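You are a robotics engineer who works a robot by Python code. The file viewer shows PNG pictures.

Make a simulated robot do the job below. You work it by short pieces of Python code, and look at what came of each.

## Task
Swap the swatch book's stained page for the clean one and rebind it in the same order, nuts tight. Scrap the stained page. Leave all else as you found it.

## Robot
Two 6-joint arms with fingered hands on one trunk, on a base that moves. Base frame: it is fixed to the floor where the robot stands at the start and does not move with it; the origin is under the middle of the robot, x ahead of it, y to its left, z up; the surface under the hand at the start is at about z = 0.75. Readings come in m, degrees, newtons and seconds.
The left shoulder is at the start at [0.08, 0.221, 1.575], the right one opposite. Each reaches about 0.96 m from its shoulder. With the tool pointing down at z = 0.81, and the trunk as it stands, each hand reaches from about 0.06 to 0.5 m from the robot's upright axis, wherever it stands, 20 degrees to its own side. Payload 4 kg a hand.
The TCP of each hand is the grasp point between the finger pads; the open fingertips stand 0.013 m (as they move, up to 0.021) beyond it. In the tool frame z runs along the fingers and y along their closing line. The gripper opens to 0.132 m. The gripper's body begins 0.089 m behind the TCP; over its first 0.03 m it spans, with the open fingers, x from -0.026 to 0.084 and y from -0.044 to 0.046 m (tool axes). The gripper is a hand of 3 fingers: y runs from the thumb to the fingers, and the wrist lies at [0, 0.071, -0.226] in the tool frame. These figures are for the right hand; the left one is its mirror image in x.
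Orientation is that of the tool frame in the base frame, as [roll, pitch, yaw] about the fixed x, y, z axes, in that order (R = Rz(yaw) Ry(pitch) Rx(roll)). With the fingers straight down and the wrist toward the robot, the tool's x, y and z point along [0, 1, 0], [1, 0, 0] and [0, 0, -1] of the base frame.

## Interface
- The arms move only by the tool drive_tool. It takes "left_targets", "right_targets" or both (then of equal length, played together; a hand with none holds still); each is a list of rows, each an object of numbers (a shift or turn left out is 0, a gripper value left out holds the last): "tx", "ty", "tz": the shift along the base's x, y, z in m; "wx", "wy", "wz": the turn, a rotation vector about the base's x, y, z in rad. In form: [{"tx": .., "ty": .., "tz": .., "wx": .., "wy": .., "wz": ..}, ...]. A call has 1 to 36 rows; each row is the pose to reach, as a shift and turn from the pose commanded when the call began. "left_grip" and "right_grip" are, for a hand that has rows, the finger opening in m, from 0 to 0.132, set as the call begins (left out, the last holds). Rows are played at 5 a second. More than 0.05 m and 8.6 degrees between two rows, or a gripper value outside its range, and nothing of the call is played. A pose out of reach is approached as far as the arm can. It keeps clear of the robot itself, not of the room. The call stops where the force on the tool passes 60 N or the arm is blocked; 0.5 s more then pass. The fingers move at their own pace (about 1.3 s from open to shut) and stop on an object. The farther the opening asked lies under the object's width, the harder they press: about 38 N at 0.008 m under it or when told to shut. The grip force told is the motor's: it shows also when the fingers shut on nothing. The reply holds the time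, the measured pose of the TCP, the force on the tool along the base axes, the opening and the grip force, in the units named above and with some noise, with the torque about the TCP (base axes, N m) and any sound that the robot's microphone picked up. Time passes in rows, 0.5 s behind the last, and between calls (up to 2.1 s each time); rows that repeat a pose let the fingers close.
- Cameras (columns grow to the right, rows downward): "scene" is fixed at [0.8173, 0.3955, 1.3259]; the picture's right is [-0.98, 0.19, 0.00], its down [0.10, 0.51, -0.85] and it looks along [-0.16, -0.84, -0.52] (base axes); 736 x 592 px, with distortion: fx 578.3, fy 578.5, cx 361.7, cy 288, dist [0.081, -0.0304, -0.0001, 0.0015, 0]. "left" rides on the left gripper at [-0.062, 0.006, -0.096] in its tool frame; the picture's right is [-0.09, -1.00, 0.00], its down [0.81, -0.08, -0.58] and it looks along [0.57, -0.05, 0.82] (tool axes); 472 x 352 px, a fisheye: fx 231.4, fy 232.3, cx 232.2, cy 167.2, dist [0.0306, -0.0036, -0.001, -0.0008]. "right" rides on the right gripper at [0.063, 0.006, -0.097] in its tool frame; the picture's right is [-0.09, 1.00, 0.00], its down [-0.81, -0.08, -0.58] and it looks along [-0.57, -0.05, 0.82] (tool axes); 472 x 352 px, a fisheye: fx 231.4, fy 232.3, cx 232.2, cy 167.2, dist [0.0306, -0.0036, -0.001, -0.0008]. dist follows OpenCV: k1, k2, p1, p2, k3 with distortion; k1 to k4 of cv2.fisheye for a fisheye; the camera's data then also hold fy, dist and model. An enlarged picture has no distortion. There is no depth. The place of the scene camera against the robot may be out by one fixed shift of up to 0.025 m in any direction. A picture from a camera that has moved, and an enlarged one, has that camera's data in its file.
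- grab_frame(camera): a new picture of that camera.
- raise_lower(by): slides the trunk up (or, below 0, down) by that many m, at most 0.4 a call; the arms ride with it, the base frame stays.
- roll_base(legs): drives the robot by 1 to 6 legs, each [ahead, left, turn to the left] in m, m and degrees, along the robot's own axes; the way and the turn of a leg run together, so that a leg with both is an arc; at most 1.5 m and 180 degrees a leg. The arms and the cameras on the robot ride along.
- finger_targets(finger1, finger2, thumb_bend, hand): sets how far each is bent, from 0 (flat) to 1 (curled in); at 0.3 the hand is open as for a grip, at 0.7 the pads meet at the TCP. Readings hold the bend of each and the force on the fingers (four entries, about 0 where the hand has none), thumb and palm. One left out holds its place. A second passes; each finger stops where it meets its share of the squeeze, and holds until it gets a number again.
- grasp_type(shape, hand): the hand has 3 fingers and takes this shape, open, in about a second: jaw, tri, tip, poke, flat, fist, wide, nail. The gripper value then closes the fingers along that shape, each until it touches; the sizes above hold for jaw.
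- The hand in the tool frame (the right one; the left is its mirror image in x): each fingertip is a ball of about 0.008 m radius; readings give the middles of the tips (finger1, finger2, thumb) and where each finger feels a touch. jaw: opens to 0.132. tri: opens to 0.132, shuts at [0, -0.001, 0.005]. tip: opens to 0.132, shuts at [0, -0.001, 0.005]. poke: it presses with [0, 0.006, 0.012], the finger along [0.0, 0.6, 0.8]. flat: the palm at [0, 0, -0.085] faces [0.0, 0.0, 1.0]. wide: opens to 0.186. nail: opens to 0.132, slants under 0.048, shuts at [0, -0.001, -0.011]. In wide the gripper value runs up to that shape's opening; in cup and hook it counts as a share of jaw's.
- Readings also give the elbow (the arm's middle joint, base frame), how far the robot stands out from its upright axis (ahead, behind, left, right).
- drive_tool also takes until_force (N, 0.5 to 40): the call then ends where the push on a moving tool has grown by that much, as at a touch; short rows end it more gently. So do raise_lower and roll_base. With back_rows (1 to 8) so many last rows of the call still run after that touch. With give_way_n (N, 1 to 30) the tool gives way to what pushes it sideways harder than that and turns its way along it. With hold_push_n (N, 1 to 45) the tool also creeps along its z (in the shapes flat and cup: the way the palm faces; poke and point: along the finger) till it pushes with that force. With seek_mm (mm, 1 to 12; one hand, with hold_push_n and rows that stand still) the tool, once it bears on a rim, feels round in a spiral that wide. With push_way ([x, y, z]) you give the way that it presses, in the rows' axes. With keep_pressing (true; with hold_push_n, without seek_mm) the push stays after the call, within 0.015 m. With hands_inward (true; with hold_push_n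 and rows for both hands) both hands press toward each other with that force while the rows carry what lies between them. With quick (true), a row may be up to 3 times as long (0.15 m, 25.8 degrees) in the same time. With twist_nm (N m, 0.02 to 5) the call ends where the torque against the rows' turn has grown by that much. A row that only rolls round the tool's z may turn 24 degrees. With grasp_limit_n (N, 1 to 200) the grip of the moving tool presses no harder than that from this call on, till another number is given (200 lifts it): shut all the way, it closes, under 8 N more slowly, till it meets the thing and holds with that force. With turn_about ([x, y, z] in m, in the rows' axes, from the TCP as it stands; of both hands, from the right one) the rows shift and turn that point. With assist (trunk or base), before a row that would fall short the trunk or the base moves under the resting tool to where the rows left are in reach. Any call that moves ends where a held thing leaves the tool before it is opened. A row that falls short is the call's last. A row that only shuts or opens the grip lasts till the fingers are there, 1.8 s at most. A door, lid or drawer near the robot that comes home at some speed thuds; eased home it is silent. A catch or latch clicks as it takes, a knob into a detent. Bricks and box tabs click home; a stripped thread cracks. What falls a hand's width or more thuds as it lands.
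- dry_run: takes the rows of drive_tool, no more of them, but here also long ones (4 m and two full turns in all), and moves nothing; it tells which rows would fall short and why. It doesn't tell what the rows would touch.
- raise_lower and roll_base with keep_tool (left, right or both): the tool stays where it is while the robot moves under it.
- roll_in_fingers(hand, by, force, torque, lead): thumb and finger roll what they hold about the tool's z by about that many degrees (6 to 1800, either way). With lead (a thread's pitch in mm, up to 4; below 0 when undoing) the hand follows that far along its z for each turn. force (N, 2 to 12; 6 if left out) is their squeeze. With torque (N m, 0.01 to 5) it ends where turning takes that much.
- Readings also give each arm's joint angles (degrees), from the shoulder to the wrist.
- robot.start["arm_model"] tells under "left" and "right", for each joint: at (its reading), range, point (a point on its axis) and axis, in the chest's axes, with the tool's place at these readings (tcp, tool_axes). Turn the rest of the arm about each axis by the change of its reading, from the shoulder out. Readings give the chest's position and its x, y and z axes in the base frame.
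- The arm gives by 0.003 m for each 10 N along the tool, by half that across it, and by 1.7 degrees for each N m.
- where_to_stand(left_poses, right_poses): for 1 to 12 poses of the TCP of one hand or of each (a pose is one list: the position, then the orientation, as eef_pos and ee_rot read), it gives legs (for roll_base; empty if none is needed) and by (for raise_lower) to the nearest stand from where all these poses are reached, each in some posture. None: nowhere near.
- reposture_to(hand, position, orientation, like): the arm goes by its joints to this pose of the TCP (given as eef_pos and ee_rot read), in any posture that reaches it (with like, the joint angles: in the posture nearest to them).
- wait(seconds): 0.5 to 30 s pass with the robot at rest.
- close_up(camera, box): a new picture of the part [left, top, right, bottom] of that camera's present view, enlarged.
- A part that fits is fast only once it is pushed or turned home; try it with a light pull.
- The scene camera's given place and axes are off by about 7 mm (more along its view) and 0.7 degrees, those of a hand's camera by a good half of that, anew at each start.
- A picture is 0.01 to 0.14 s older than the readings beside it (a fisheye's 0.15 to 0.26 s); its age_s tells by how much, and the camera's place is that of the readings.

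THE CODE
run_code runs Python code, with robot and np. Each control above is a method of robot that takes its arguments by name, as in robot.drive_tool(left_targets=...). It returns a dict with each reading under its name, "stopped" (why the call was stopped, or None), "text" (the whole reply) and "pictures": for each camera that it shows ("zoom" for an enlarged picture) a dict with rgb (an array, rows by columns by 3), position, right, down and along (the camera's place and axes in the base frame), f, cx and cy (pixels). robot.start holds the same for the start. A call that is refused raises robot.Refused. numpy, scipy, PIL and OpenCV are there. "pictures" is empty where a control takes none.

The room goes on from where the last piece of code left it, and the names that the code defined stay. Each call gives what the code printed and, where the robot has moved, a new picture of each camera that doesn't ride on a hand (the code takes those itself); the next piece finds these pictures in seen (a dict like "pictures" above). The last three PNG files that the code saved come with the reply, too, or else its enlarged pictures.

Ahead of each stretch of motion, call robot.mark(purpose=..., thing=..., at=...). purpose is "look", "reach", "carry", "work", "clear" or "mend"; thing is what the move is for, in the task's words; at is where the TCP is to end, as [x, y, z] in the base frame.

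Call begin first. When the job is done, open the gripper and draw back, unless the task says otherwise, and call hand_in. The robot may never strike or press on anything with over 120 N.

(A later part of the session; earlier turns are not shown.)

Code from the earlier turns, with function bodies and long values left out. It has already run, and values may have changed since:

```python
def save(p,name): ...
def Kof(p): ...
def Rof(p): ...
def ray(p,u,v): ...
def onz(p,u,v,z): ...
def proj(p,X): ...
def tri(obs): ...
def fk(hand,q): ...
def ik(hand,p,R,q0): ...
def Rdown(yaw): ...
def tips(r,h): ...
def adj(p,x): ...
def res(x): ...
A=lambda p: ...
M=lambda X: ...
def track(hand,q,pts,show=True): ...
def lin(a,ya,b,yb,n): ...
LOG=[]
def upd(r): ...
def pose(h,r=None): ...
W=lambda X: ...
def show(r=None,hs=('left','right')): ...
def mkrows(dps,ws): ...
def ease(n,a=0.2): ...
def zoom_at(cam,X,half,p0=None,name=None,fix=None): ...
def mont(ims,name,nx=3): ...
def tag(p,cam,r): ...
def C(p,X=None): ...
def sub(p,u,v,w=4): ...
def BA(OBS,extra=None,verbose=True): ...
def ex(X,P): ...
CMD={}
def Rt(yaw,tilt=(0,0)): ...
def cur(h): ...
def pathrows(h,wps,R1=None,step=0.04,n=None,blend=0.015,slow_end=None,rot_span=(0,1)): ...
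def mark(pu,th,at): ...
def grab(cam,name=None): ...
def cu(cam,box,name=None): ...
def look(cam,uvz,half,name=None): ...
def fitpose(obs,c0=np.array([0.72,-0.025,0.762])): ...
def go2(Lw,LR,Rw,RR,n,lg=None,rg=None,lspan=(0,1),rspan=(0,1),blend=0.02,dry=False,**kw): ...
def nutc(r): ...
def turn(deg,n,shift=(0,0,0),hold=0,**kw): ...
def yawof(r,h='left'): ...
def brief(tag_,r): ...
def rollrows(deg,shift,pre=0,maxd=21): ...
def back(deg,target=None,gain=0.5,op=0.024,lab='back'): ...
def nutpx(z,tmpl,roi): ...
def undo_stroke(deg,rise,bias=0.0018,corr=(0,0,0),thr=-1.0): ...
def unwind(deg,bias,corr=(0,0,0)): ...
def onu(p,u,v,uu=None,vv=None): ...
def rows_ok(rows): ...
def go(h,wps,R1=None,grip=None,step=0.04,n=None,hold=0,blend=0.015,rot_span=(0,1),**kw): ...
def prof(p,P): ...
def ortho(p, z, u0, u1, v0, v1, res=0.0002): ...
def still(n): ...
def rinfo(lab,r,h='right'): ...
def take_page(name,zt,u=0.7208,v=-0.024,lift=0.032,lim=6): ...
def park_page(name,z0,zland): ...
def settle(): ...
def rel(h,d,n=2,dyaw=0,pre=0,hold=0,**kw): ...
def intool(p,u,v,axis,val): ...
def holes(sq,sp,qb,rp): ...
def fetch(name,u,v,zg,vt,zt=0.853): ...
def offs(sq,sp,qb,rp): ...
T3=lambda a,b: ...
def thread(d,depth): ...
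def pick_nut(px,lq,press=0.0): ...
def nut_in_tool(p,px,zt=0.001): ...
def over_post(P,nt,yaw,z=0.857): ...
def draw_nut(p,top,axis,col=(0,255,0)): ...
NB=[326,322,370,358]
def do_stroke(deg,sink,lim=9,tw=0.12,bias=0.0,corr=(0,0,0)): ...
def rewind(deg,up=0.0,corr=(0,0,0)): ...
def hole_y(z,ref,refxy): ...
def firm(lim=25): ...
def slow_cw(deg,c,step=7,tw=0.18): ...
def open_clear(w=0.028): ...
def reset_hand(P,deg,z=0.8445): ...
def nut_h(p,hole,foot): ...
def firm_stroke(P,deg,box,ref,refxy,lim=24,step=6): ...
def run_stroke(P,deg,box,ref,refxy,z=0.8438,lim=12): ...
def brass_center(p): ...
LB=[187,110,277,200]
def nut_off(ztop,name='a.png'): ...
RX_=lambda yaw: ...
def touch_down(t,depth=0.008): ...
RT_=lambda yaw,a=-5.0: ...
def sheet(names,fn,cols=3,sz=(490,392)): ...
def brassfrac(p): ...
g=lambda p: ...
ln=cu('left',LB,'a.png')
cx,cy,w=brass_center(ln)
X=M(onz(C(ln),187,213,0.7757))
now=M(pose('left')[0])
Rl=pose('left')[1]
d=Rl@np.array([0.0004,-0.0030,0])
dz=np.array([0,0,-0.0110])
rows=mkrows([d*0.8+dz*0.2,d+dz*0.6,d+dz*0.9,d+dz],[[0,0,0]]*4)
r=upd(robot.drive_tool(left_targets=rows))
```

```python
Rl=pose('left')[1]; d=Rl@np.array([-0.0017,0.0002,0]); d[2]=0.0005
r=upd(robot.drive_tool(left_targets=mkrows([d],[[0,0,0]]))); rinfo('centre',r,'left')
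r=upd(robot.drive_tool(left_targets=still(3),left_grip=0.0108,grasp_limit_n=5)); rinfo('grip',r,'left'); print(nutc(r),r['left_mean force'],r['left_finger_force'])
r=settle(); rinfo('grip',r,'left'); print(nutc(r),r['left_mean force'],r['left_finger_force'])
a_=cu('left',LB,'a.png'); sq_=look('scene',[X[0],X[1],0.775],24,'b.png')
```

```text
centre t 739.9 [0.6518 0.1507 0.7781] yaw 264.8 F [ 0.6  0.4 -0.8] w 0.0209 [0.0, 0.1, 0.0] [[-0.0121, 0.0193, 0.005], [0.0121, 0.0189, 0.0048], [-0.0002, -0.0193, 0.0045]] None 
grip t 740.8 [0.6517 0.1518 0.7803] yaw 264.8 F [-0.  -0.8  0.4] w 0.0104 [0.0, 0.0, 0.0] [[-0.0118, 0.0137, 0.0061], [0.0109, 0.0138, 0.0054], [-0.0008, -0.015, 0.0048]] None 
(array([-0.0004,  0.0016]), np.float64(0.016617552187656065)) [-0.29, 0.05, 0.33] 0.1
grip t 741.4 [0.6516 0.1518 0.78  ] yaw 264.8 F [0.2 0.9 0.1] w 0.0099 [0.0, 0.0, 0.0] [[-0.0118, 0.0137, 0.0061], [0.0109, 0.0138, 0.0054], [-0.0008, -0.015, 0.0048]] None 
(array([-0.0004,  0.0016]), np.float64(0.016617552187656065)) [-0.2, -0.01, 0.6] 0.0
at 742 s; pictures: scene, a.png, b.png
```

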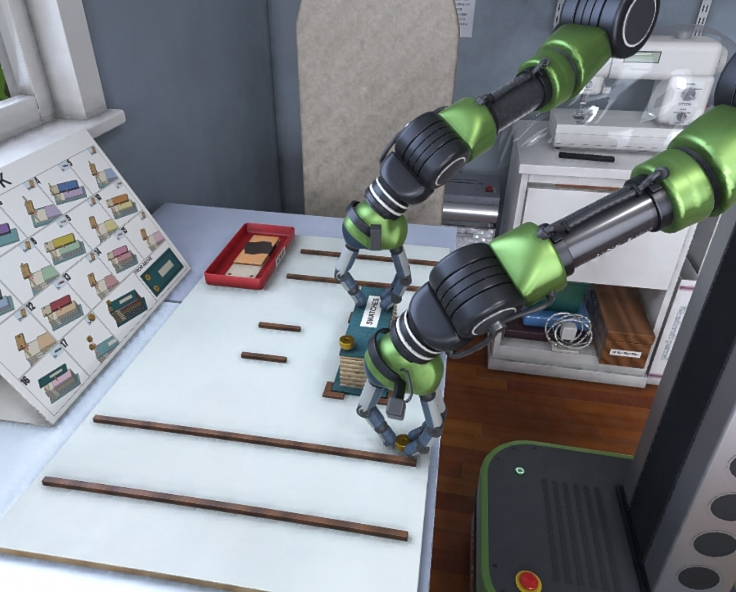

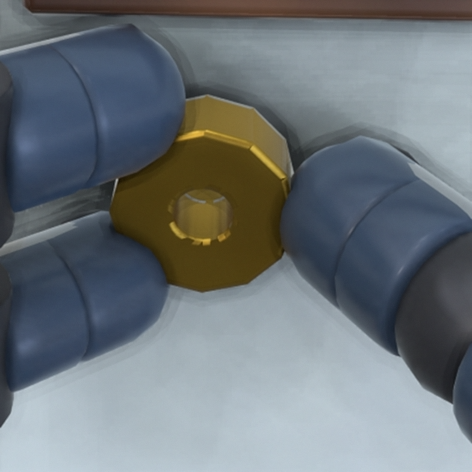

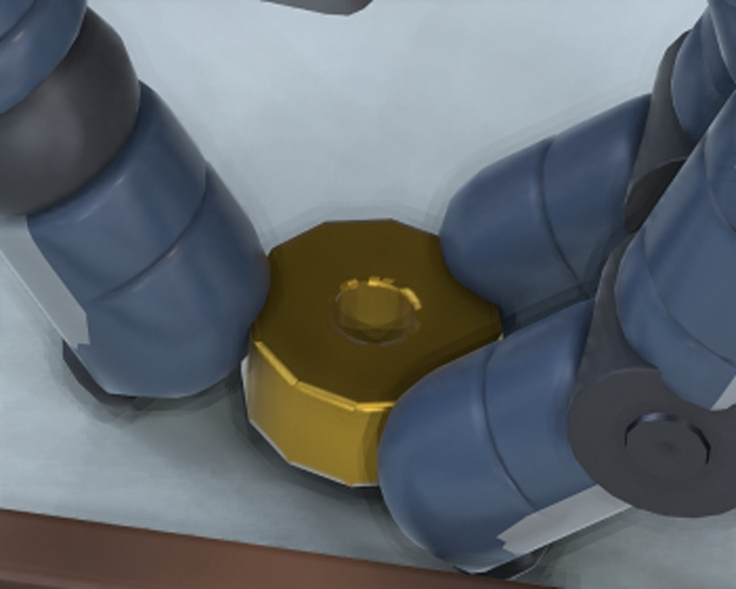

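```python
r=upd(robot.drive_tool(left_targets=still(2),left_grip=0.0072,grasp_limit_n=4)); rinfo('grip',r,'left'); print(nutc(r),r['left_mean force'],r['left_finger_force'])
r=settle(); rinfo('grip',r,'left'); print(nutc(r),r['left_mean force'],r['left_finger_force'])
a_=cu('left',LB,'a.png'); sq_=look('scene',[X[0],X[1],0.775],24,'b.png')
```

```text
grip t 742.9 [0.6519 0.152  0.7802] yaw 264.9 F [0.9 0.  0.3] w 0.0074 [0.7, 0.7, 1.3] [[-0.0121, 0.0104, 0.0058], [0.0122, 0.0122, 0.0052], [0.001, -0.0115, 0.0028]] [[-0.0086, 0.0082, 0.0049], [0.009, 0.0092, 0.0045], [0.0005, -0.0063, 0.0043]] 
(array([0.0007, 0.0032]), np.float64(0.014664536802304855)) [0.22, -0.2, 0.75] 2.6
grip t 743.5 [0.6517 0.1519 0.7803] yaw 264.9 F [0.6 0.3 0.5] w 0.0061 [0.3, 0.2, 0.6] [[-0.0118, 0.0112, 0.0047], [0.0122, 0.0122, 0.0052], [-0.0002, -0.0123, 0.0039]] [[-0.0093, 0.008, 0.0052], None, [0.0004, -0.006, 0.0042]] 
(array([0.0006, 0.0027]), np.float64(0.015015644699438542)) [0.18, 0.15, 1.84] 1.0
at 743 s; pictures: scene, a.png, b.png
```

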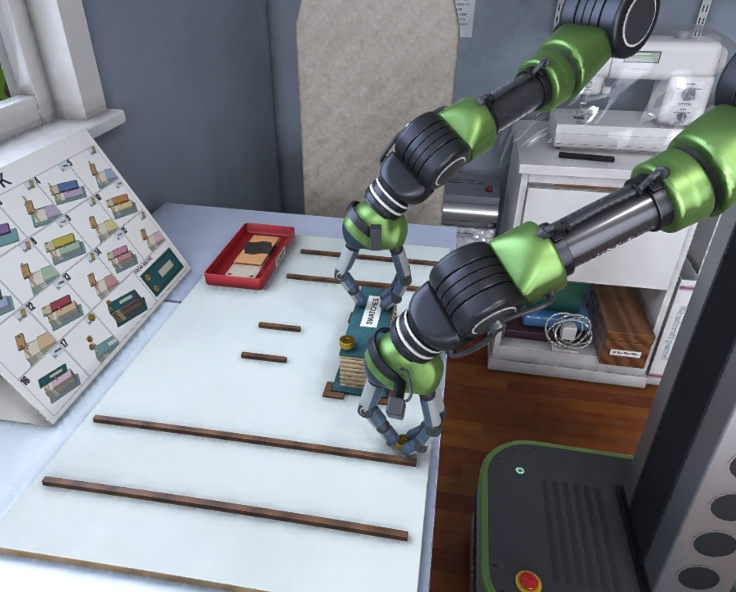

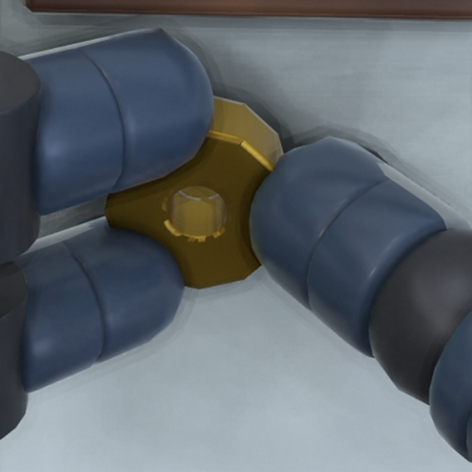

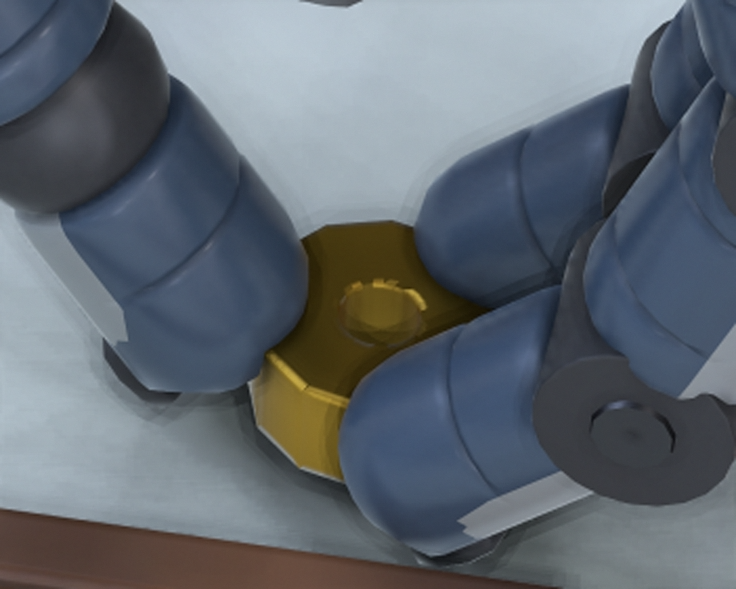

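```python
import time
for k in range(10):
    t0=time.time(); r=settle(); T=np.array(r['left_fingertips'])*1000
    print(r['t'],'wall %.1f'%(time.time()-t0),[r['left_finger forces'][i] for i in (0,1,4)],'motor',r['left_finger_force'],'w',r['left_grip_width'],'F',r['left_wrist_force'],r['left_mean force'],T[:,1].round(1),T[:,2].round(1))
a_=cu('left',LB,'a.png'); sq_=look('scene',[X[0],X[1],0.775],24,'b.png')
for L in LOG:
    if 180<L['t']<189 or 441<L['t']<452: print(L['t'],[L['left_finger forces'][i] for i in (0,1,4)],L['left_finger_force'],L['left_grip_width'],(np.array(L['left_fingertips'])[:,1]*1000).round(1),'rad %.1f'%(nutc(L)[1]*1000))
```

```text
744.0 wall 6.2 [0.2, 0.2, 0.4] motor 1.7 w 0.0056 F [-0.2, 0.2, 0.1] [-0.07, -0.17, 0.94] [ 11.2  12.2 -12.3] [4.7 5.2 3.9]
744.5 wall 5.1 [0.3, 0.2, 0.3] motor 0.7 w 0.0055 F [0.5, 0.3, 0.2] [0.28, -0.49, 0.74] [ 11.2  12.2 -10.3] [4.7 5.2 4.7]
745.1 wall 5.9 [0.1, 0.1, 0.0] motor 1.1 w 0.0078 F [-0.8, 0.7, 0.0] [0.29, 0.02, 0.97] [ 11.2  12.2 -11.7] [4.7 5.2 4.5]
745.8 wall 5.0 [0.1, 0.0, 0.1] motor 2.1 w 0.0052 F [-0.6, -2.3, 12.8] [-0.04, -0.7, 1.14] [  9.9  11.5 -11. ] [5.2 5.3 4. ]
746.4 wall 4.7 [0.5, 0.4, 0.7] motor 0.8 w 0.0056 F [1.2, 0.1, 0.4] [0.18, -0.26, 0.68] [ 11.5  11.7 -11.9] [4.8 5.5 3.8]
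747.0 wall 4.8 [0.8, 0.8, 1.2] motor 0.8 w 0.0033 F [-0.2, -0.4, -0.3] [-0.09, 0.06, 0.75] [  9.3  11.1 -11.3] [5.1 5.1 3.5]
747.6 wall 5.0 [0.6, 0.6, 1.5] motor 0.7 w 0.0032 F [0.1, 0.2, 0.2] [0.35, 0.18, 1.73] [  9.6  11.1 -11.3] [6.2 6.2 3.5]
748.1 wall 3.4 [0.7, 0.6, 1.3] motor 0.9 w 0.0031 F [-0.9, 0.2, 0.7] [0.5, -0.09, 0.81] [  9.6  11.1 -11.3] [6.2 6.2 3.5]
748.8 wall 4.4 [0.3, 0.5, 0.4] motor 1.3 w 0.0059 F [0.9, 0.8, 0.1] [-0.12, 0.53, 1.44] [ 10.4  11.3 -11.2] [4.4 4.9 3.7]
749.4 wall 5.8 [0.3, 0.4, 0.7] motor 0.6 w 0.0045 F [0.2, 1.0, 5.2] [0.1, -0.19, 1.88] [ 10.9  11.3 -11.1] [6.4 4.9 4.2]
180.6 [3.8, 2.8, 5.3] 7.0 0.014 [ 10.8  13.4 -16.2] rad 16.9
182.1 [3.5, 3.0, 4.6] 6.5 0.0139 [ 12.4  13.4 -15. ] rad 16.5
185.1 [1.6, 1.5, 2.4] 6.4 0.0098 [  7.8  11.  -11.8] rad 14.0
186.2 [2.4, 2.7, 3.5] 6.6 0.009 [  7.6  11.  -10.6] rad 13.6
187.0 [2.3, 2.5, 3.6] 6.1 0.009 [  7.6  11.  -10.6] rad 13.6
188.3 [0.0, 0.3, 0.3] 0.1 0.0239 [ 20.   18.8 -20.1] rad 21.6
442.0 [0.0, 0.0, 0.0] 0.0 0.0281 [ 22.1  22.1 -23. ] rad 24.2
443.3 [1.1, 0.4, 1.5] 3.3 0.0147 [ 14.7  12.6 -16. ] rad 17.4
444.2 [1.3, 0.4, 1.6] 2.8 0.0155 [ 14.7  13.6 -14.8] rad 17.0
444.8 [1.3, 0.4, 1.6] 3.3 0.0155 [ 14.7  13.6 -14.8] rad 17.0
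449.0 [0.2, 0.1, 0.2] 3.4 0.014 [ 13.8  11.8 -14.8] rad 16.5
449.6 [0.7, 0.2, 0.9] 3.0 0.0116 [ 13.2  11.7 -14.2] rad 16.1
451.0 [1.0, 1.0, 1.5] 3.1 0.0123 [ 13.2  12.7 -14.2] rad 16.2
451.7 [0.0, 0.0, 0.3] 1.0 0.0105 [ 11.7  12.9 -13.7] rad 15.9
at 750 s; pictures: scene, a.png, b.png
```

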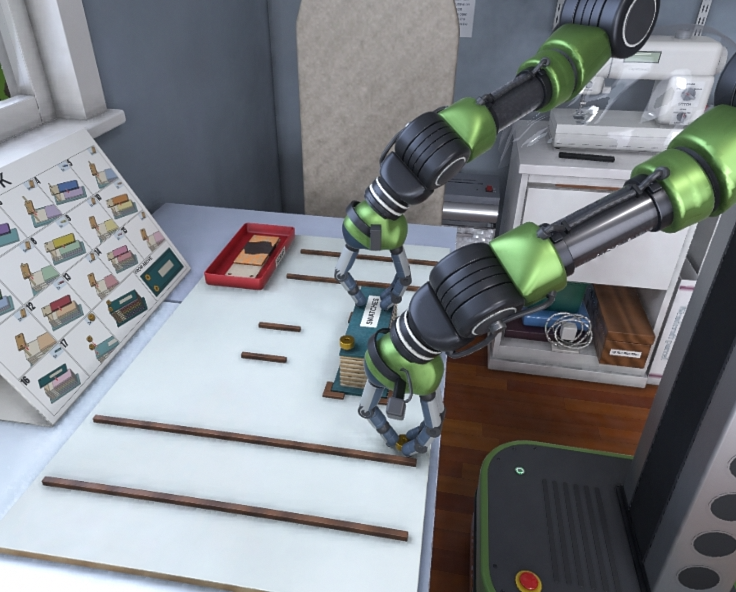

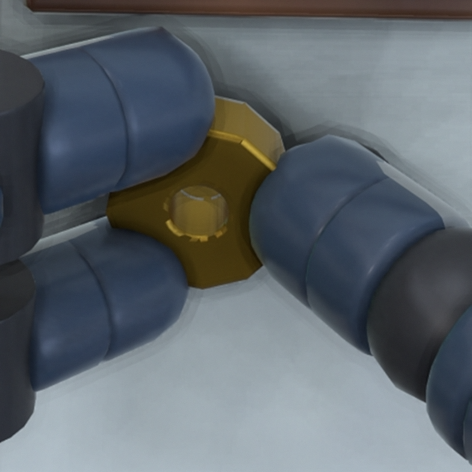

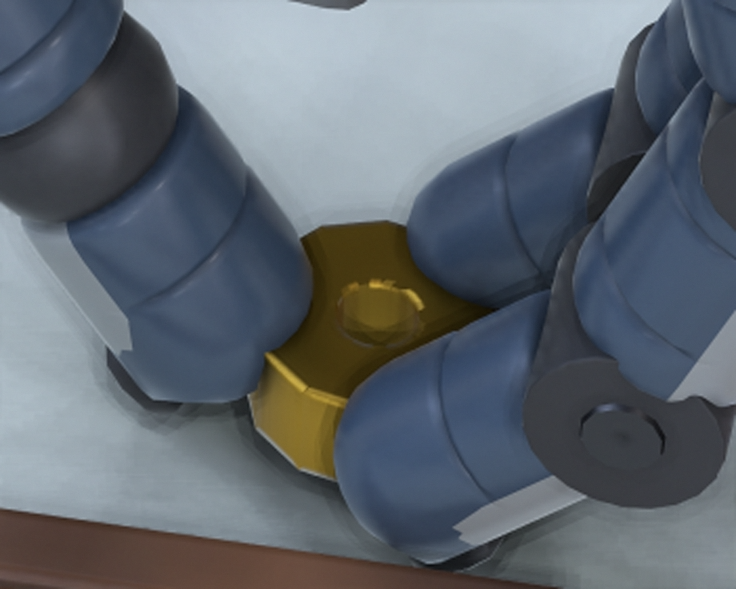

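```python
mark('mend','far nut (ease it off the cover)',[0.7413,0.0473,0.852])
r=upd(robot.drive_tool(left_targets=still(1),left_grip=0.021,grasp_limit_n=200)); CMD.clear(); now=M(pose('left')[0])
wps=[[now[0],now[1],0.81],[0.675,0.118,0.862],[0.7413,0.0473,0.870],[0.7413,0.0473,0.8535]]
r=go('left',wps,RT_(152,-2.5),grip=0.026,n=17,blend=0.02,rot_span=(0.15,0.85))
r=settle(); rinfo('hover',r,'left')
t=nut_off(0.842,'a.png'); look('scene',[0.6497,0.1495,0.775],20,'b.png'); lr=look('right',[0.7413,0.0473,0.838],30,'c.png')
```

```text
t 756.8 stopped: None
  left uvz [0.7421 0.0453 0.8518] rpy [177.5   0.4 151.7] F [ 0.5  0.2 -0.5] T [-0.02 -0.01 -0.01] w 0.025 ff 0.0 [0.0, 0.0, 0.0, 0.0, 0.1, 0.1] q [7.2, 10.5, 0.0, 66.6, 30.6, -99.0, 53.7]
hover t 757.3 [0.7421 0.0453 0.8518] yaw 151.7 F [ 0.2 -0.2  0.9] w 0.025 [0.0, 0.0, 0.0] [[-0.0121, 0.0209, 0.0048], [0.0119, 0.0206, 0.0055], [-0.0005, -0.0216, 0.0037]] None 
nut px 242 182 w 174 tool mm [-0.2 -1.3  9.8]
at 758 s; pictures: scene, a.png, b.png, c.png
```

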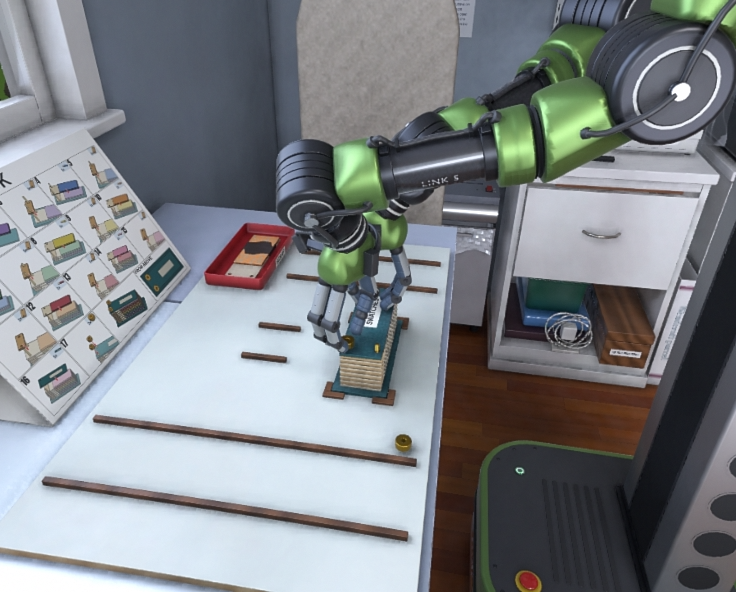

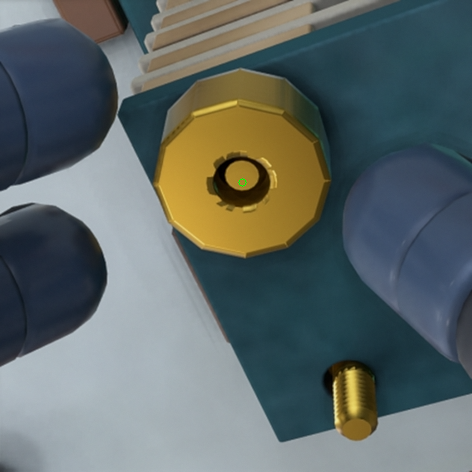

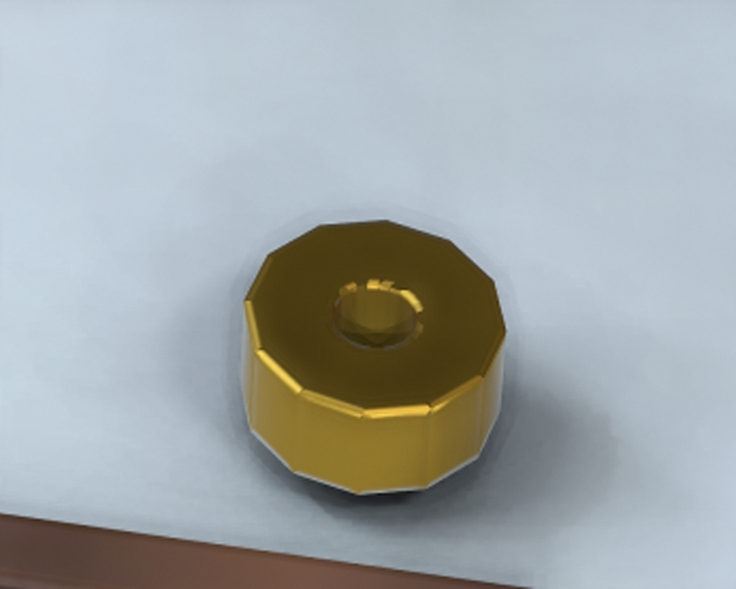

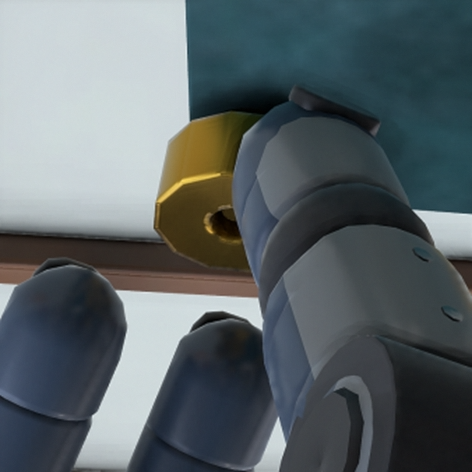

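```python
mark('mend','far nut (ease it off the cover)',[0.7413,0.0473,0.843])
rows=mkrows([[0,0,-k] for k in (0.004,0.007,0.0088)],[[0,0,0]]*3)
r=upd(robot.drive_tool(left_targets=rows,left_grip=0.0215)); CMD.clear(); rinfo('down',r,'left')
t=nut_off(0.842,'a.png'); lr=look('right',[0.7413,0.0473,0.838],26,'c.png'); z=cu('scene',NB,'b.png')
```

```text
down t 758.7 [0.7429 0.0472 0.8434] yaw 151.9 F [ 0.9 -0.2  0. ] w 0.0209 [0.1, 0.0, 0.1] [[-0.0122, 0.0187, 0.0049], [0.0117, 0.0186, 0.0046], [0.0003, -0.0195, 0.004]] None 
nut px 234 221 w 180 tool mm [ 0.6 -0.4  1.4]
at 760 s; pictures: scene, a.png, c.png, b.png
```

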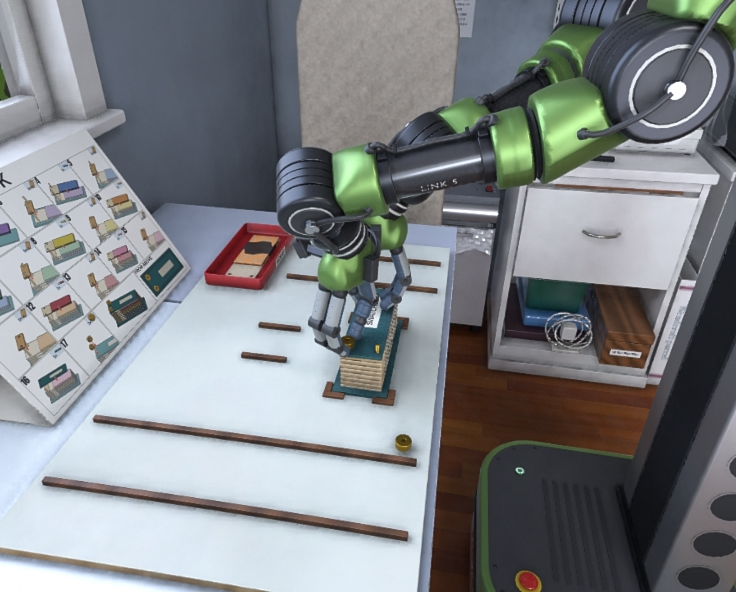

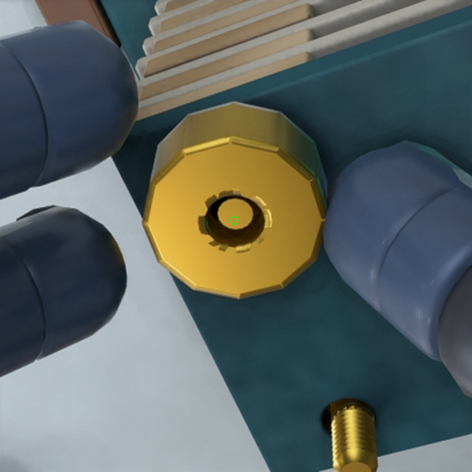

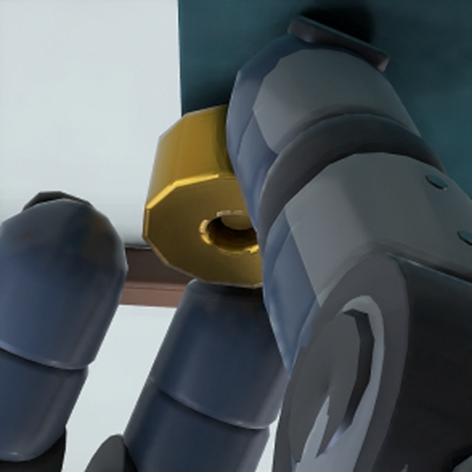

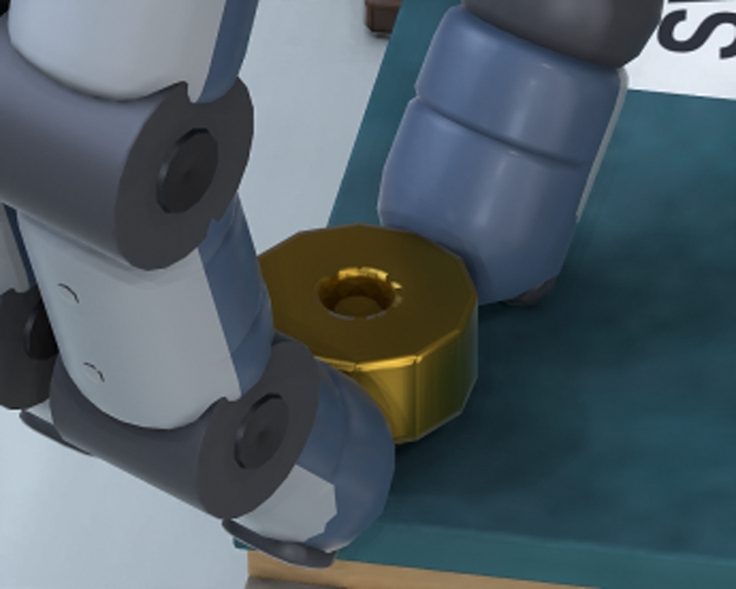

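```python
r=upd(robot.drive_tool(left_targets=mkrows([[0,0,-0.0004],[0,0,-0.0008]],[[0,0,0]]*2),left_grip=0.0115,grasp_limit_n=200)); rinfo('grip',r,'left'); print(nutc(r),r['left_ft_torque'],r['left_finger_force'])
l0=cu('left',LB); s0=cu('scene',NB)
if r['left_wrist_force'][2]<12:
    r=upd(robot.drive_tool(left_targets=rollrows(12,(0,0,0),maxd=12))); rinfo('ccw',r,'left'); print(nutc(r),r['left_ft_torque'],r['left_finger_force'])
l1_=cu('left',LB); s1=cu('scene',NB)
mont([l0,l1_],'a.png',2); mont([s0,s1],'b.png',2)
```

```text
grip t 761.4 [0.7438 0.0448 0.8476] yaw 152.0 F [ 1.7 -5.   9.5] w 0.0113 [0.1, 4.0, 12.3] [[-0.0118, 0.0078, 0.003], [0.0122, 0.0099, 0.0047], [0.0002, -0.0082, 0.0011]] [None, [0.0078, 0.0075, 0.0102], [0.0019, -0.0092, 0.0081]] 
(array([0.0006, 0.0046]), np.float64(0.012785664987864166)) [0.06, -0.06, 0.02] 3.9
ccw t 762.4 [0.7417 0.0453 0.8443] yaw 164.2 F [-0.4 -2.   1.4] w 0.0129 [0.0, 0.0, 0.2] [[-0.0118, 0.0132, 0.0043], [0.0122, 0.0145, 0.005], [0.0003, -0.0134, 0.0032]] None 
(array([0.0008, 0.0029]), np.float64(0.01628445780335077)) [0.15, -0.08, 0.01] 4.6
at 763 s; pictures: scene, a.png, b.png
```

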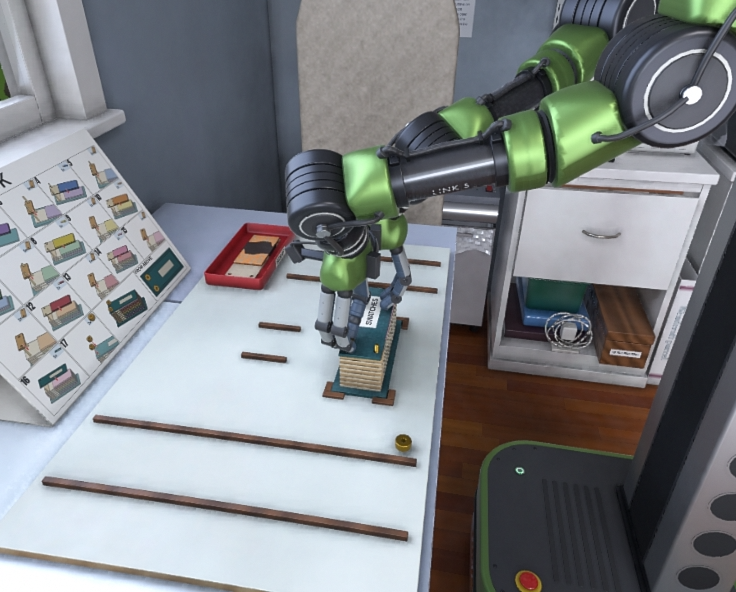

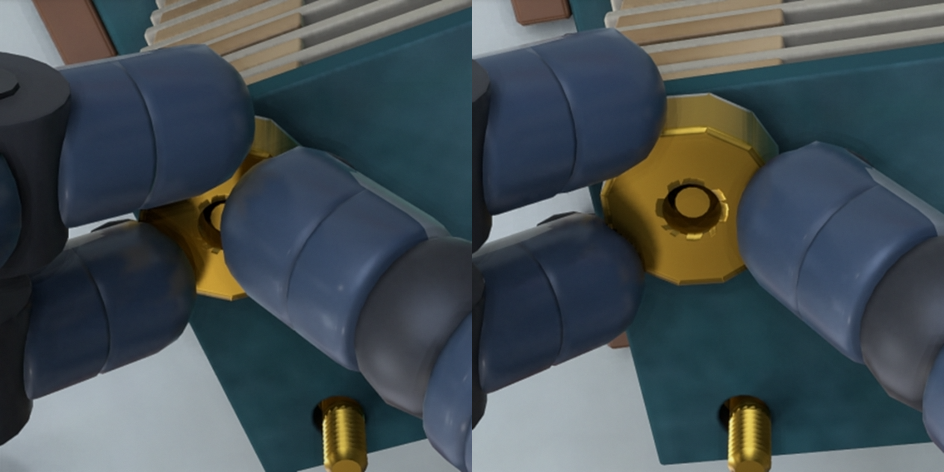

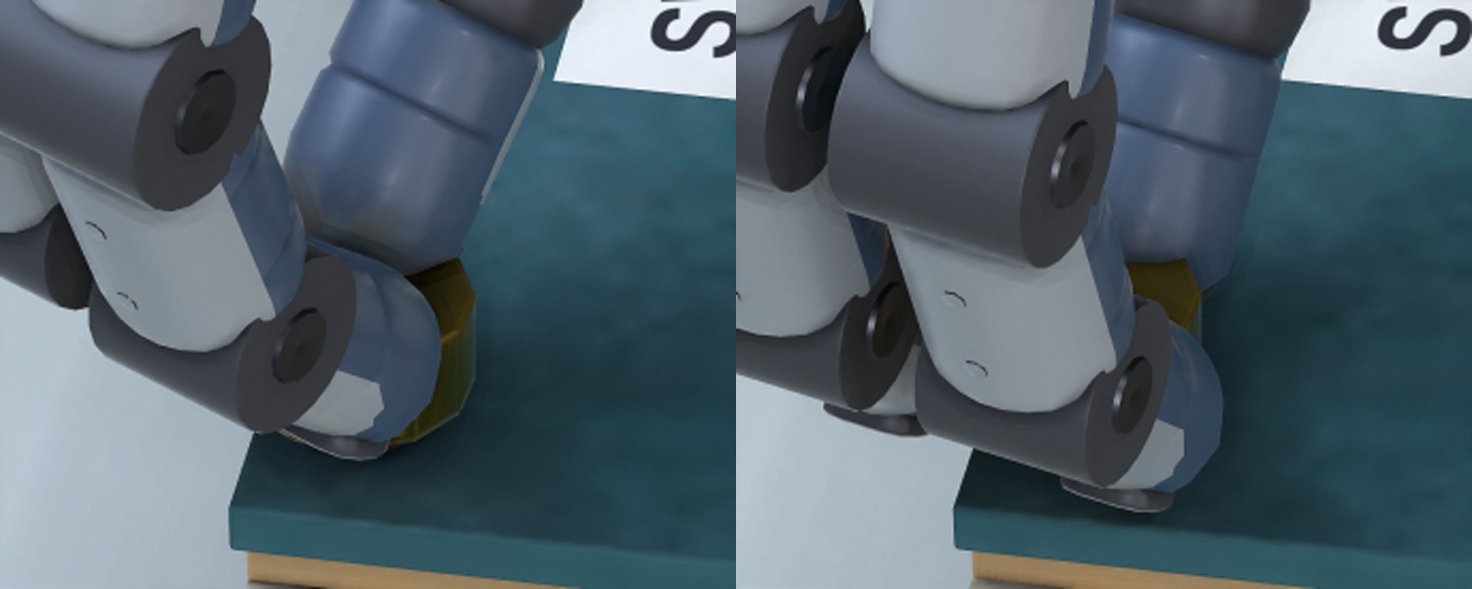

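```python
for L in LOG:
    if 'left_fingertips' in L and (L['t']>668 or 586<L['t']<603):
        T=np.array(L['left_fingertips'])*1000
        print('%.1f'%L['t'],'w %.1f'%(L['left_grip_width']*1000),'tipw %.1f'%(T[:2,1].mean()-T[2,1]-17),L['left_bend'],'mot',L['left_finger_force'],L['left_finger forces'],'Fz',L['left_wrist_force'][2],'T',L['left_ft_torque'])
```

```text
588.3 w 12.9 tipw 9.3 [0.69, 0.7, 0.64] mot 11.9 [6.7, 5.2, 0.1, 0.0, 7.2, 0.1] Fz -0.4 T [0.0, -0.02, 0.03]
590.0 w 27.4 tipw 25.7 [0.62, 0.62, 0.62] mot 0.1 [0.0, 0.0, 0.0, 0.0, 0.1, 0.0] Fz 0.3 T [0.0, 0.03, 0.04]
591.9 w 27.4 tipw 26.5 [0.62, 0.62, 0.62] mot 0.1 [0.0, 0.1, 0.0, 0.1, 0.0, 0.0] Fz 0.8 T [-0.01, 0.02, 0.02]
595.2 w 8.8 tipw 1.5 [0.71, 0.72, 0.66] mot 14.4 [6.4, 4.3, 0.0, 0.0, 9.9, 0.0] Fz 0.2 T [0.0, -0.02, 0.05]
596.5 w 27.3 tipw 26.1 [0.62, 0.62, 0.62] mot 0.1 [0.0, 0.0, 0.0, 0.0, 0.0, 0.0] Fz 0.2 T [0.0, 0.0, 0.03]
598.3 w 27.3 tipw 25.5 [0.62, 0.62, 0.62] mot 0.1 [0.0, 0.0, 0.0, 0.0, 0.0, 0.0] Fz -1.2 T [0.02, 0.01, 0.05]
601.5 w 7.5 tipw -4.9 [0.74, 0.71, 0.67] mot 14.0 [3.0, 5.8, 0.1, 0.1, 13.2, 0.1] Fz 10.0 T [-0.02, 0.13, 0.03]
669.4 w 22.1 tipw 16.5 [0.65, 0.65, 0.64] mot 0.1 [0.0, 0.1, 0.0, 0.1, 0.0, 0.0] Fz 1.5 T [-0.01, 0.02, -0.02]
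673.5 w 21.2 tipw 21.2 [0.64, 0.64, 0.63] mot 0.0 [0.1, 0.1, 0.0, 0.1, 0.0, 0.0] Fz 0.7 T [0.01, 0.03, 0.02]
677.7 w 14.5 tipw 13.1 [0.67, 0.67, 0.65] mot 2.8 [0.0, 0.0, 0.0, 0.1, 0.2, 0.0] Fz 1.2 T [-0.05, -0.05, 0.11]
681.8 w 14.0 tipw 13.2 [0.66, 0.67, 0.66] mot 1.9 [0.0, 0.0, 0.0, 0.0, 0.0, 0.1] Fz 1.8 T [0.05, -0.02, 0.01]
682.7 w 13.8 tipw 9.9 [0.67, 0.68, 0.66] mot 3.7 [0.1, 0.0, 0.1, 0.0, 0.0, 0.0] Fz 3.6 T [0.04, 0.05, 0.13]
683.5 w 13.9 tipw 11.6 [0.66, 0.67, 0.65] mot 1.4 [0.0, 0.1, 0.0, 0.0, 0.1, 0.0] Fz 2.2 T [-0.08, -0.02, 0.19]
684.3 w 14.0 tipw 12.9 [0.67, 0.66, 0.66] mot 3.0 [0.0, 0.0, 0.1, 0.0, 0.0, 0.1] Fz 1.7 T [-0.08, -0.04, 0.13]
696.9 w 27.9 tipw 27.5 [0.61, 0.62, 0.61] mot 0.1 [0.0, 0.0, 0.0, 0.1, 0.0, 0.1] Fz 0.0 T [-0.02, 0.0, 0.02]
697.5 w 27.9 tipw 27.5 [0.61, 0.62, 0.61] mot 0.1 [0.0, 0.0, 0.0, 0.1, 0.0, 0.0] Fz -0.3 T [0.04, -0.01, -0.01]
701.6 w 28.0 tipw 27.5 [0.61, 0.62, 0.61] mot 0.1 [0.0, 0.1, 0.0, 0.0, 1.8, 0.1] Fz 2.2 T [-0.06, 0.02, -0.02]
702.3 w 28.0 tipw 27.5 [0.61, 0.62, 0.61] mot 0.2 [0.1, 0.0, 0.1, 0.1, 0.0, 0.0] Fz 0.3 T [0.01, -0.01, 0.03]
703.9 w 11.4 tipw 1.9 [0.69, 0.69, 0.68] mot 4.8 [0.4, 0.2, 0.0, 0.0, 0.5, 0.0] Fz 10.4 T [0.05, 0.04, -0.01]
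706.9 w 11.0 tipw 2.8 [0.68, 0.69, 0.68] mot 4.7 [0.0, 0.0, 0.0, 0.0, 0.0, 0.1] Fz 14.7 T [-0.04, -0.03, -0.01]
707.5 w 11.0 tipw 2.8 [0.68, 0.69, 0.68] mot 5.1 [0.0, 0.0, 0.1, 0.0, 0.1, 0.1] Fz 4.8 T [0.1, 0.05, 0.0]
708.1 w 11.0 tipw 2.8 [0.68, 0.69, 0.68] mot 5.1 [0.1, 0.0, 0.1, 0.1, 0.0, 0.0] Fz 14.2 T [-0.02, -0.01, -0.03]
710.5 w 9.8 tipw 1.6 [0.69, 0.7, 0.68] mot 4.7 [0.2, 0.0, 0.0, 0.0, 1.3, 0.1] Fz 2.3 T [0.01, 0.05, 0.0]
711.1 w 11.0 tipw 4.1 [0.68, 0.69, 0.68] mot 3.0 [0.1, 0.0, 0.0, 0.1, 0.1, 0.0] Fz 5.5 T [-0.02, 0.04, -0.02]
711.7 w 10.4 tipw 5.5 [0.68, 0.68, 0.67] mot 3.5 [0.1, 0.0, 0.0, 0.0, 0.0, 0.1] Fz 0.4 T [0.01, 0.02, -0.01]
714.1 w 29.3 tipw 30.0 [0.61, 0.61, 0.61] mot 0.1 [0.0, 0.0, 0.0, 0.0, 0.0, 0.0] Fz -0.1 T [0.0, 0.01, -0.01]
716.5 w 29.3 tipw 30.0 [0.61, 0.61, 0.61] mot 0.1 [0.1, 0.0, 0.1, 0.1, 0.1, 0.0] Fz -0.5 T [0.02, 0.0, 0.0]
718.0 w 29.3 tipw 30.0 [0.61, 0.61, 0.61] mot 0.0 [0.0, 0.0, 0.0, 0.0, 0.1, 0.0] Fz 0.1 T [0.01, 0.0, -0.01]
719.6 w 29.3 tipw 30.0 [0.61, 0.61, 0.61] mot 0.0 [0.0, 0.1, 0.1, 0.1, 0.0, 0.0] Fz -0.3 T [0.01, 0.02, 0.04]
721.1 w 29.3 tipw 30.0 [0.61, 0.61, 0.61] mot 0.1 [0.1, 0.0, 0.1, 0.0, 0.0, 0.0] Fz -1.3 T [-0.01, 0.01, 0.03]
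723.0 w 29.6 tipw 30.0 [0.61, 0.61, 0.61] mot 0.0 [0.0, 0.0, 0.0, 0.1, 0.6, 0.1] Fz 0.1 T [-0.01, 0.0, 0.0]
723.5 w 29.8 tipw 30.0 [0.61, 0.61, 0.61] mot 0.0 [0.0, 0.0, 0.0, 0.0, 0.4, 0.0] Fz -0.4 T [0.01, -0.03, 0.01]
724.1 w 30.2 tipw 30.0 [0.61, 0.61, 0.6] mot 0.0 [0.0, 0.0, 0.0, 0.0, 0.3, 0.1] Fz 1.0 T [-0.03, -0.02, 0.02]
724.8 w 30.2 tipw 30.0 [0.61, 0.61, 0.6] mot 0.2 [0.0, 0.0, 0.1, 0.0, 0.2, 0.1] Fz -0.2 T [-0.05, 0.03, -0.02]
728.9 w 30.0 tipw 28.1 [0.62, 0.62, 0.6] mot 0.0 [1.0, 1.0, 0.1, 0.0, 0.0, 0.0] Fz 2.0 T [-0.01, 0.0, 0.03]
733.0 w 21.3 tipw 25.1 [0.63, 0.62, 0.63] mot 0.0 [0.1, 0.0, 0.0, 0.0, 0.0, 0.1] Fz 0.1 T [0.0, 0.0, 0.01]
737.7 w 20.9 tipw 21.4 [0.63, 0.63, 0.64] mot 0.0 [0.0, 0.0, 0.1, 0.0, 0.0, 0.1] Fz -0.5 T [-0.03, -0.01, 0.02]
738.3 w 20.9 tipw 21.4 [0.63, 0.63, 0.64] mot 0.0 [0.0, 0.1, 0.1, 0.0, 0.0, 0.0] Fz -0.4 T [0.0, -0.01, 0.01]
739.4 w 20.9 tipw 21.4 [0.63, 0.63, 0.64] mot 0.0 [0.0, 0.1, 0.1, 0.0, 0.0, 0.0] Fz 0.2 T [0.0, -0.02, -0.01]
739.9 w 20.9 tipw 21.4 [0.63, 0.63, 0.64] mot 0.0 [0.0, 0.1, 0.1, 0.0, 0.0, 0.1] Fz -0.8 T [-0.02, -0.03, 0.02]
740.8 w 10.4 tipw 11.8 [0.66, 0.66, 0.67] mot 0.1 [0.0, 0.0, 0.1, 0.0, 0.0, 0.0] Fz 0.4 T [-0.02, -0.02, 0.0]
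741.4 w 9.9 tipw 11.8 [0.66, 0.67, 0.67] mot 0.0 [0.0, 0.0, 0.1, 0.0, 0.0, 0.0] Fz 0.1 T [0.02, 0.0, 0.02]
742.9 w 7.4 tipw 5.8 [0.69, 0.68, 0.68] mot 2.6 [0.7, 0.7, 0.1, 0.0, 1.3, 0.0] Fz 0.3 T [-0.01, 0.08, 0.02]
743.5 w 6.1 tipw 7.0 [0.68, 0.68, 0.68] mot 1.0 [0.3, 0.2, 0.1, 0.0, 0.6, 0.1] Fz 0.5 T [0.0, 0.04, 0.01]
744.0 w 5.6 tipw 7.0 [0.68, 0.68, 0.68] mot 1.7 [0.2, 0.2, 0.1, 0.1, 0.4, 0.0] Fz 0.1 T [0.04, -0.02, 0.0]
744.5 w 5.5 tipw 5.0 [0.68, 0.67, 0.69] mot 0.7 [0.3, 0.2, 0.0, 0.0, 0.3, 0.1] Fz 0.2 T [-0.03, 0.05, -0.02]
745.1 w 7.8 tipw 6.4 [0.68, 0.67, 0.68] mot 1.1 [0.1, 0.1, 0.0, 0.0, 0.0, 0.0] Fz 0.0 T [0.0, 0.06, 0.02]
745.8 w 5.2 tipw 4.7 [0.69, 0.69, 0.68] mot 2.1 [0.1, 0.0, 0.0, 0.0, 0.1, 0.1] Fz 12.8 T [-0.02, -0.23, 0.02]
746.4 w 5.6 tipw 6.5 [0.68, 0.68, 0.68] mot 0.8 [0.5, 0.4, 0.0, 0.0, 0.7, 0.1] Fz 0.4 T [-0.02, 0.02, 0.01]
747.0 w 3.3 tipw 4.5 [0.69, 0.68, 0.69] mot 0.8 [0.8, 0.8, 0.0, 0.1, 1.2, 0.0] Fz -0.3 T [-0.01, 0.0, -0.01]
747.6 w 3.2 tipw 4.6 [0.69, 0.68, 0.69] mot 0.7 [0.6, 0.6, 0.0, 0.1, 1.5, 0.0] Fz 0.2 T [0.0, 0.0, 0.0]
748.1 w 3.1 tipw 4.6 [0.69, 0.68, 0.69] mot 0.9 [0.7, 0.6, 0.1, 0.0, 1.3, 0.0] Fz 0.7 T [0.0, -0.01, 0.02]
748.8 w 5.9 tipw 5.0 [0.69, 0.68, 0.68] mot 1.3 [0.3, 0.5, 0.0, 0.0, 0.4, 0.0] Fz 0.1 T [0.0, 0.07, 0.01]
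749.4 w 4.5 tipw 5.2 [0.68, 0.68, 0.69] mot 0.6 [0.3, 0.4, 0.0, 0.0, 0.7, 0.0] Fz 5.2 T [0.0, -0.04, 0.02]
751.2 w 20.1 tipw 21.0 [0.64, 0.64, 0.64] mot 0.1 [0.1, 0.0, 0.1, 0.1, 0.0, 0.0] Fz 0.3 T [0.01, 0.02, -0.02]
756.8 w 25.0 tipw 25.4 [0.62, 0.62, 0.63] mot 0.0 [0.0, 0.0, 0.0, 0.0, 0.1, 0.1] Fz -0.5 T [-0.02, 0.0, -0.01]
757.3 w 25.0 tipw 25.4 [0.62, 0.62, 0.63] mot 0.1 [0.0, 0.0, 0.1, 0.0, 0.0, 0.0] Fz 0.9 T [0.01, 0.04, -0.03]
758.7 w 20.9 tipw 21.1 [0.64, 0.63, 0.64] mot 0.1 [0.1, 0.0, 0.1, 0.0, 0.1, 0.0] Fz 0.0 T [0.01, -0.03, -0.01]
761.4 w 11.3 tipw 0.1 [0.71, 0.69, 0.68] mot 3.9 [0.1, 4.0, 0.0, 0.0, 12.3, 0.0] Fz 9.5 T [0.06, -0.06, 0.02]
762.4 w 12.9 tipw 10.2 [0.67, 0.67, 0.66] mot 4.6 [0.0, 0.0, 0.0, 0.0, 0.2, 0.0] Fz 1.4 T [0.15, -0.08, 0.01]
at 763 s; pictures: none, as the robot has not moved
```

```python
t=nut_in_tool(l1_,(217,205),0.002); print(t*1000)
Rl=pose('left')[1]; d=Rl@np.array([t[0]*0.5,t[1]-0.002,0]); d[2]=0; print(M(d))
r=upd(robot.drive_tool(left_targets=mkrows([d*0.5+[0,0,0.004],d+[0,0,0.008]],[[0,0,0]]*2),left_grip=0.008)); rinfo('up',r,'left')
r=upd(robot.drive_tool(left_targets=still(5),hold_push_n=16)); rinfo('press',r,'left'); print(nutc(r),r['left_ft_torque'],r['left_finger_force'],r['left_mean force'])
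l0=cu('left',LB); s0=cu('scene',NB); mont([l0],'a.png',1); mont([s0],'b.png',1); lr=look('right',[0.7413,0.0473,0.840],26,'c.png')
```

```text
[-3.9767  2.2742  2.    ]
[ 0.002  -0.0003  0.    ]
up t 765.5 [0.7442 0.0456 0.8509] yaw 164.3 F [-0.8 -0.8  0.8] w 0.0083 [0.1, 0.2, 0.5] [[-0.0125, 0.0098, 0.004], [0.0122, 0.0101, 0.0044], [-0.0003, -0.01, 0.0027]] [None, None, [0.0053, -0.011, 0.013]] 
press t 767.1 [0.7454 0.0463 0.8484] yaw 164.3 F [-1.4 -2.9  8.9] w 0.0087 [0.0, 0.8, 13.7] [[-0.0124, 0.0086, 0.0042], [0.0124, 0.0117, 0.003], [-0.0003, -0.0091, 0.0024]] [None, [0.0069, 0.0089, 0.0122], [0.0003, -0.0094, 0.0085]] 
(array([0.0007, 0.0046]), np.float64(0.013704326541128495)) [-0.1, 0.13, -0.03] 4.1 [-2.02, -0.98, 10.29]
at 768 s; pictures: scene, a.png, b.png, c.png
```

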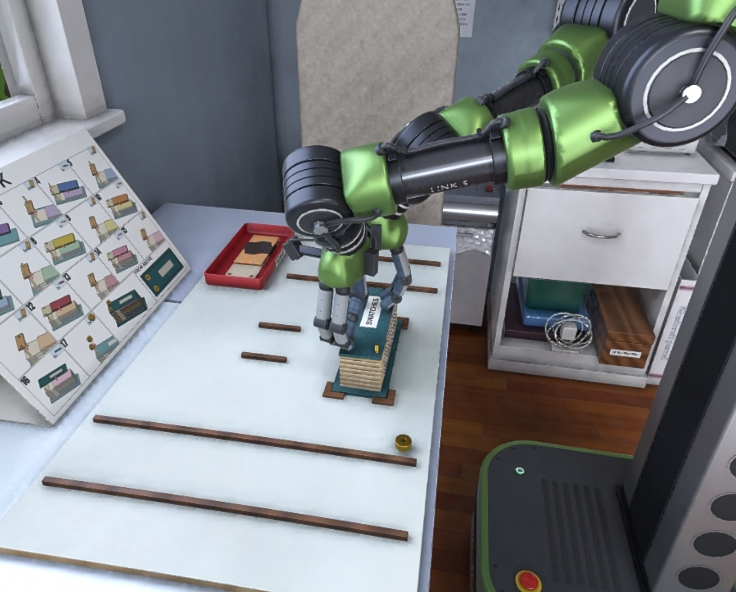

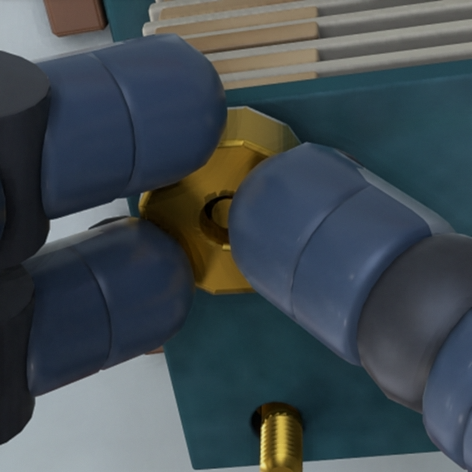

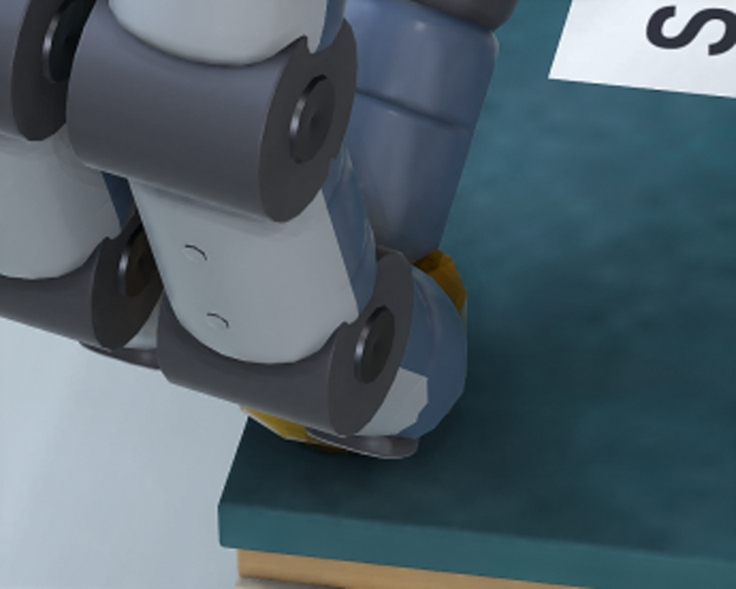

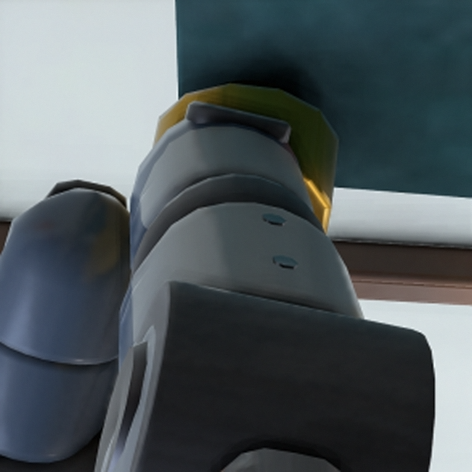

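```python
t=nut_in_tool(l0,(228,215),0.0064); print(t*1000)
for k in range(3):
    r=settle(); rinfo('s',r,'left'); print(r['left_mean force'],r['left_ft_torque'])
```

```text
[ 1.5288 -1.9967  6.4   ]
s t 771.2 [0.7451 0.0464 0.8483] yaw 164.3 F [-1.5 -2.4 13.3] w 0.0083 [0.0, 0.1, 0.0] [[-0.0123, 0.0099, 0.0057], [0.0122, 0.0115, 0.0048], [-0.0003, -0.0091, 0.0024]] None 
[-2.22, -0.94, 13.68] [-0.09, 0.08, 0.01]
s t 771.9 [0.7451 0.0464 0.848 ] yaw 164.2 F [-3.3 -2.7 13.2] w 0.0096 [0.1, 0.0, 0.0] [[-0.0125, 0.0105, 0.0038], [0.0122, 0.0115, 0.0048], [-0.0003, -0.0091, 0.0024]] None 
[-2.67, -1.18, 12.55] [-0.08, 0.12, 0.0]
s t 772.5 [0.745  0.0446 0.8471] yaw 164.2 F [-2.3 -3.8 12. ] w 0.0071 [0.0, 0.8, 14.4] [[-0.0116, 0.0077, 0.004], [0.012, 0.0089, 0.0039], [0.0, -0.0079, 0.0021]] [None, [0.0086, 0.0085, 0.0096], [0.0, -0.0095, 0.0083]] 
[-3.04, -2.27, 12.62] [-0.04, 0.1, 0.01]
at 773 s; pictures: scene
```

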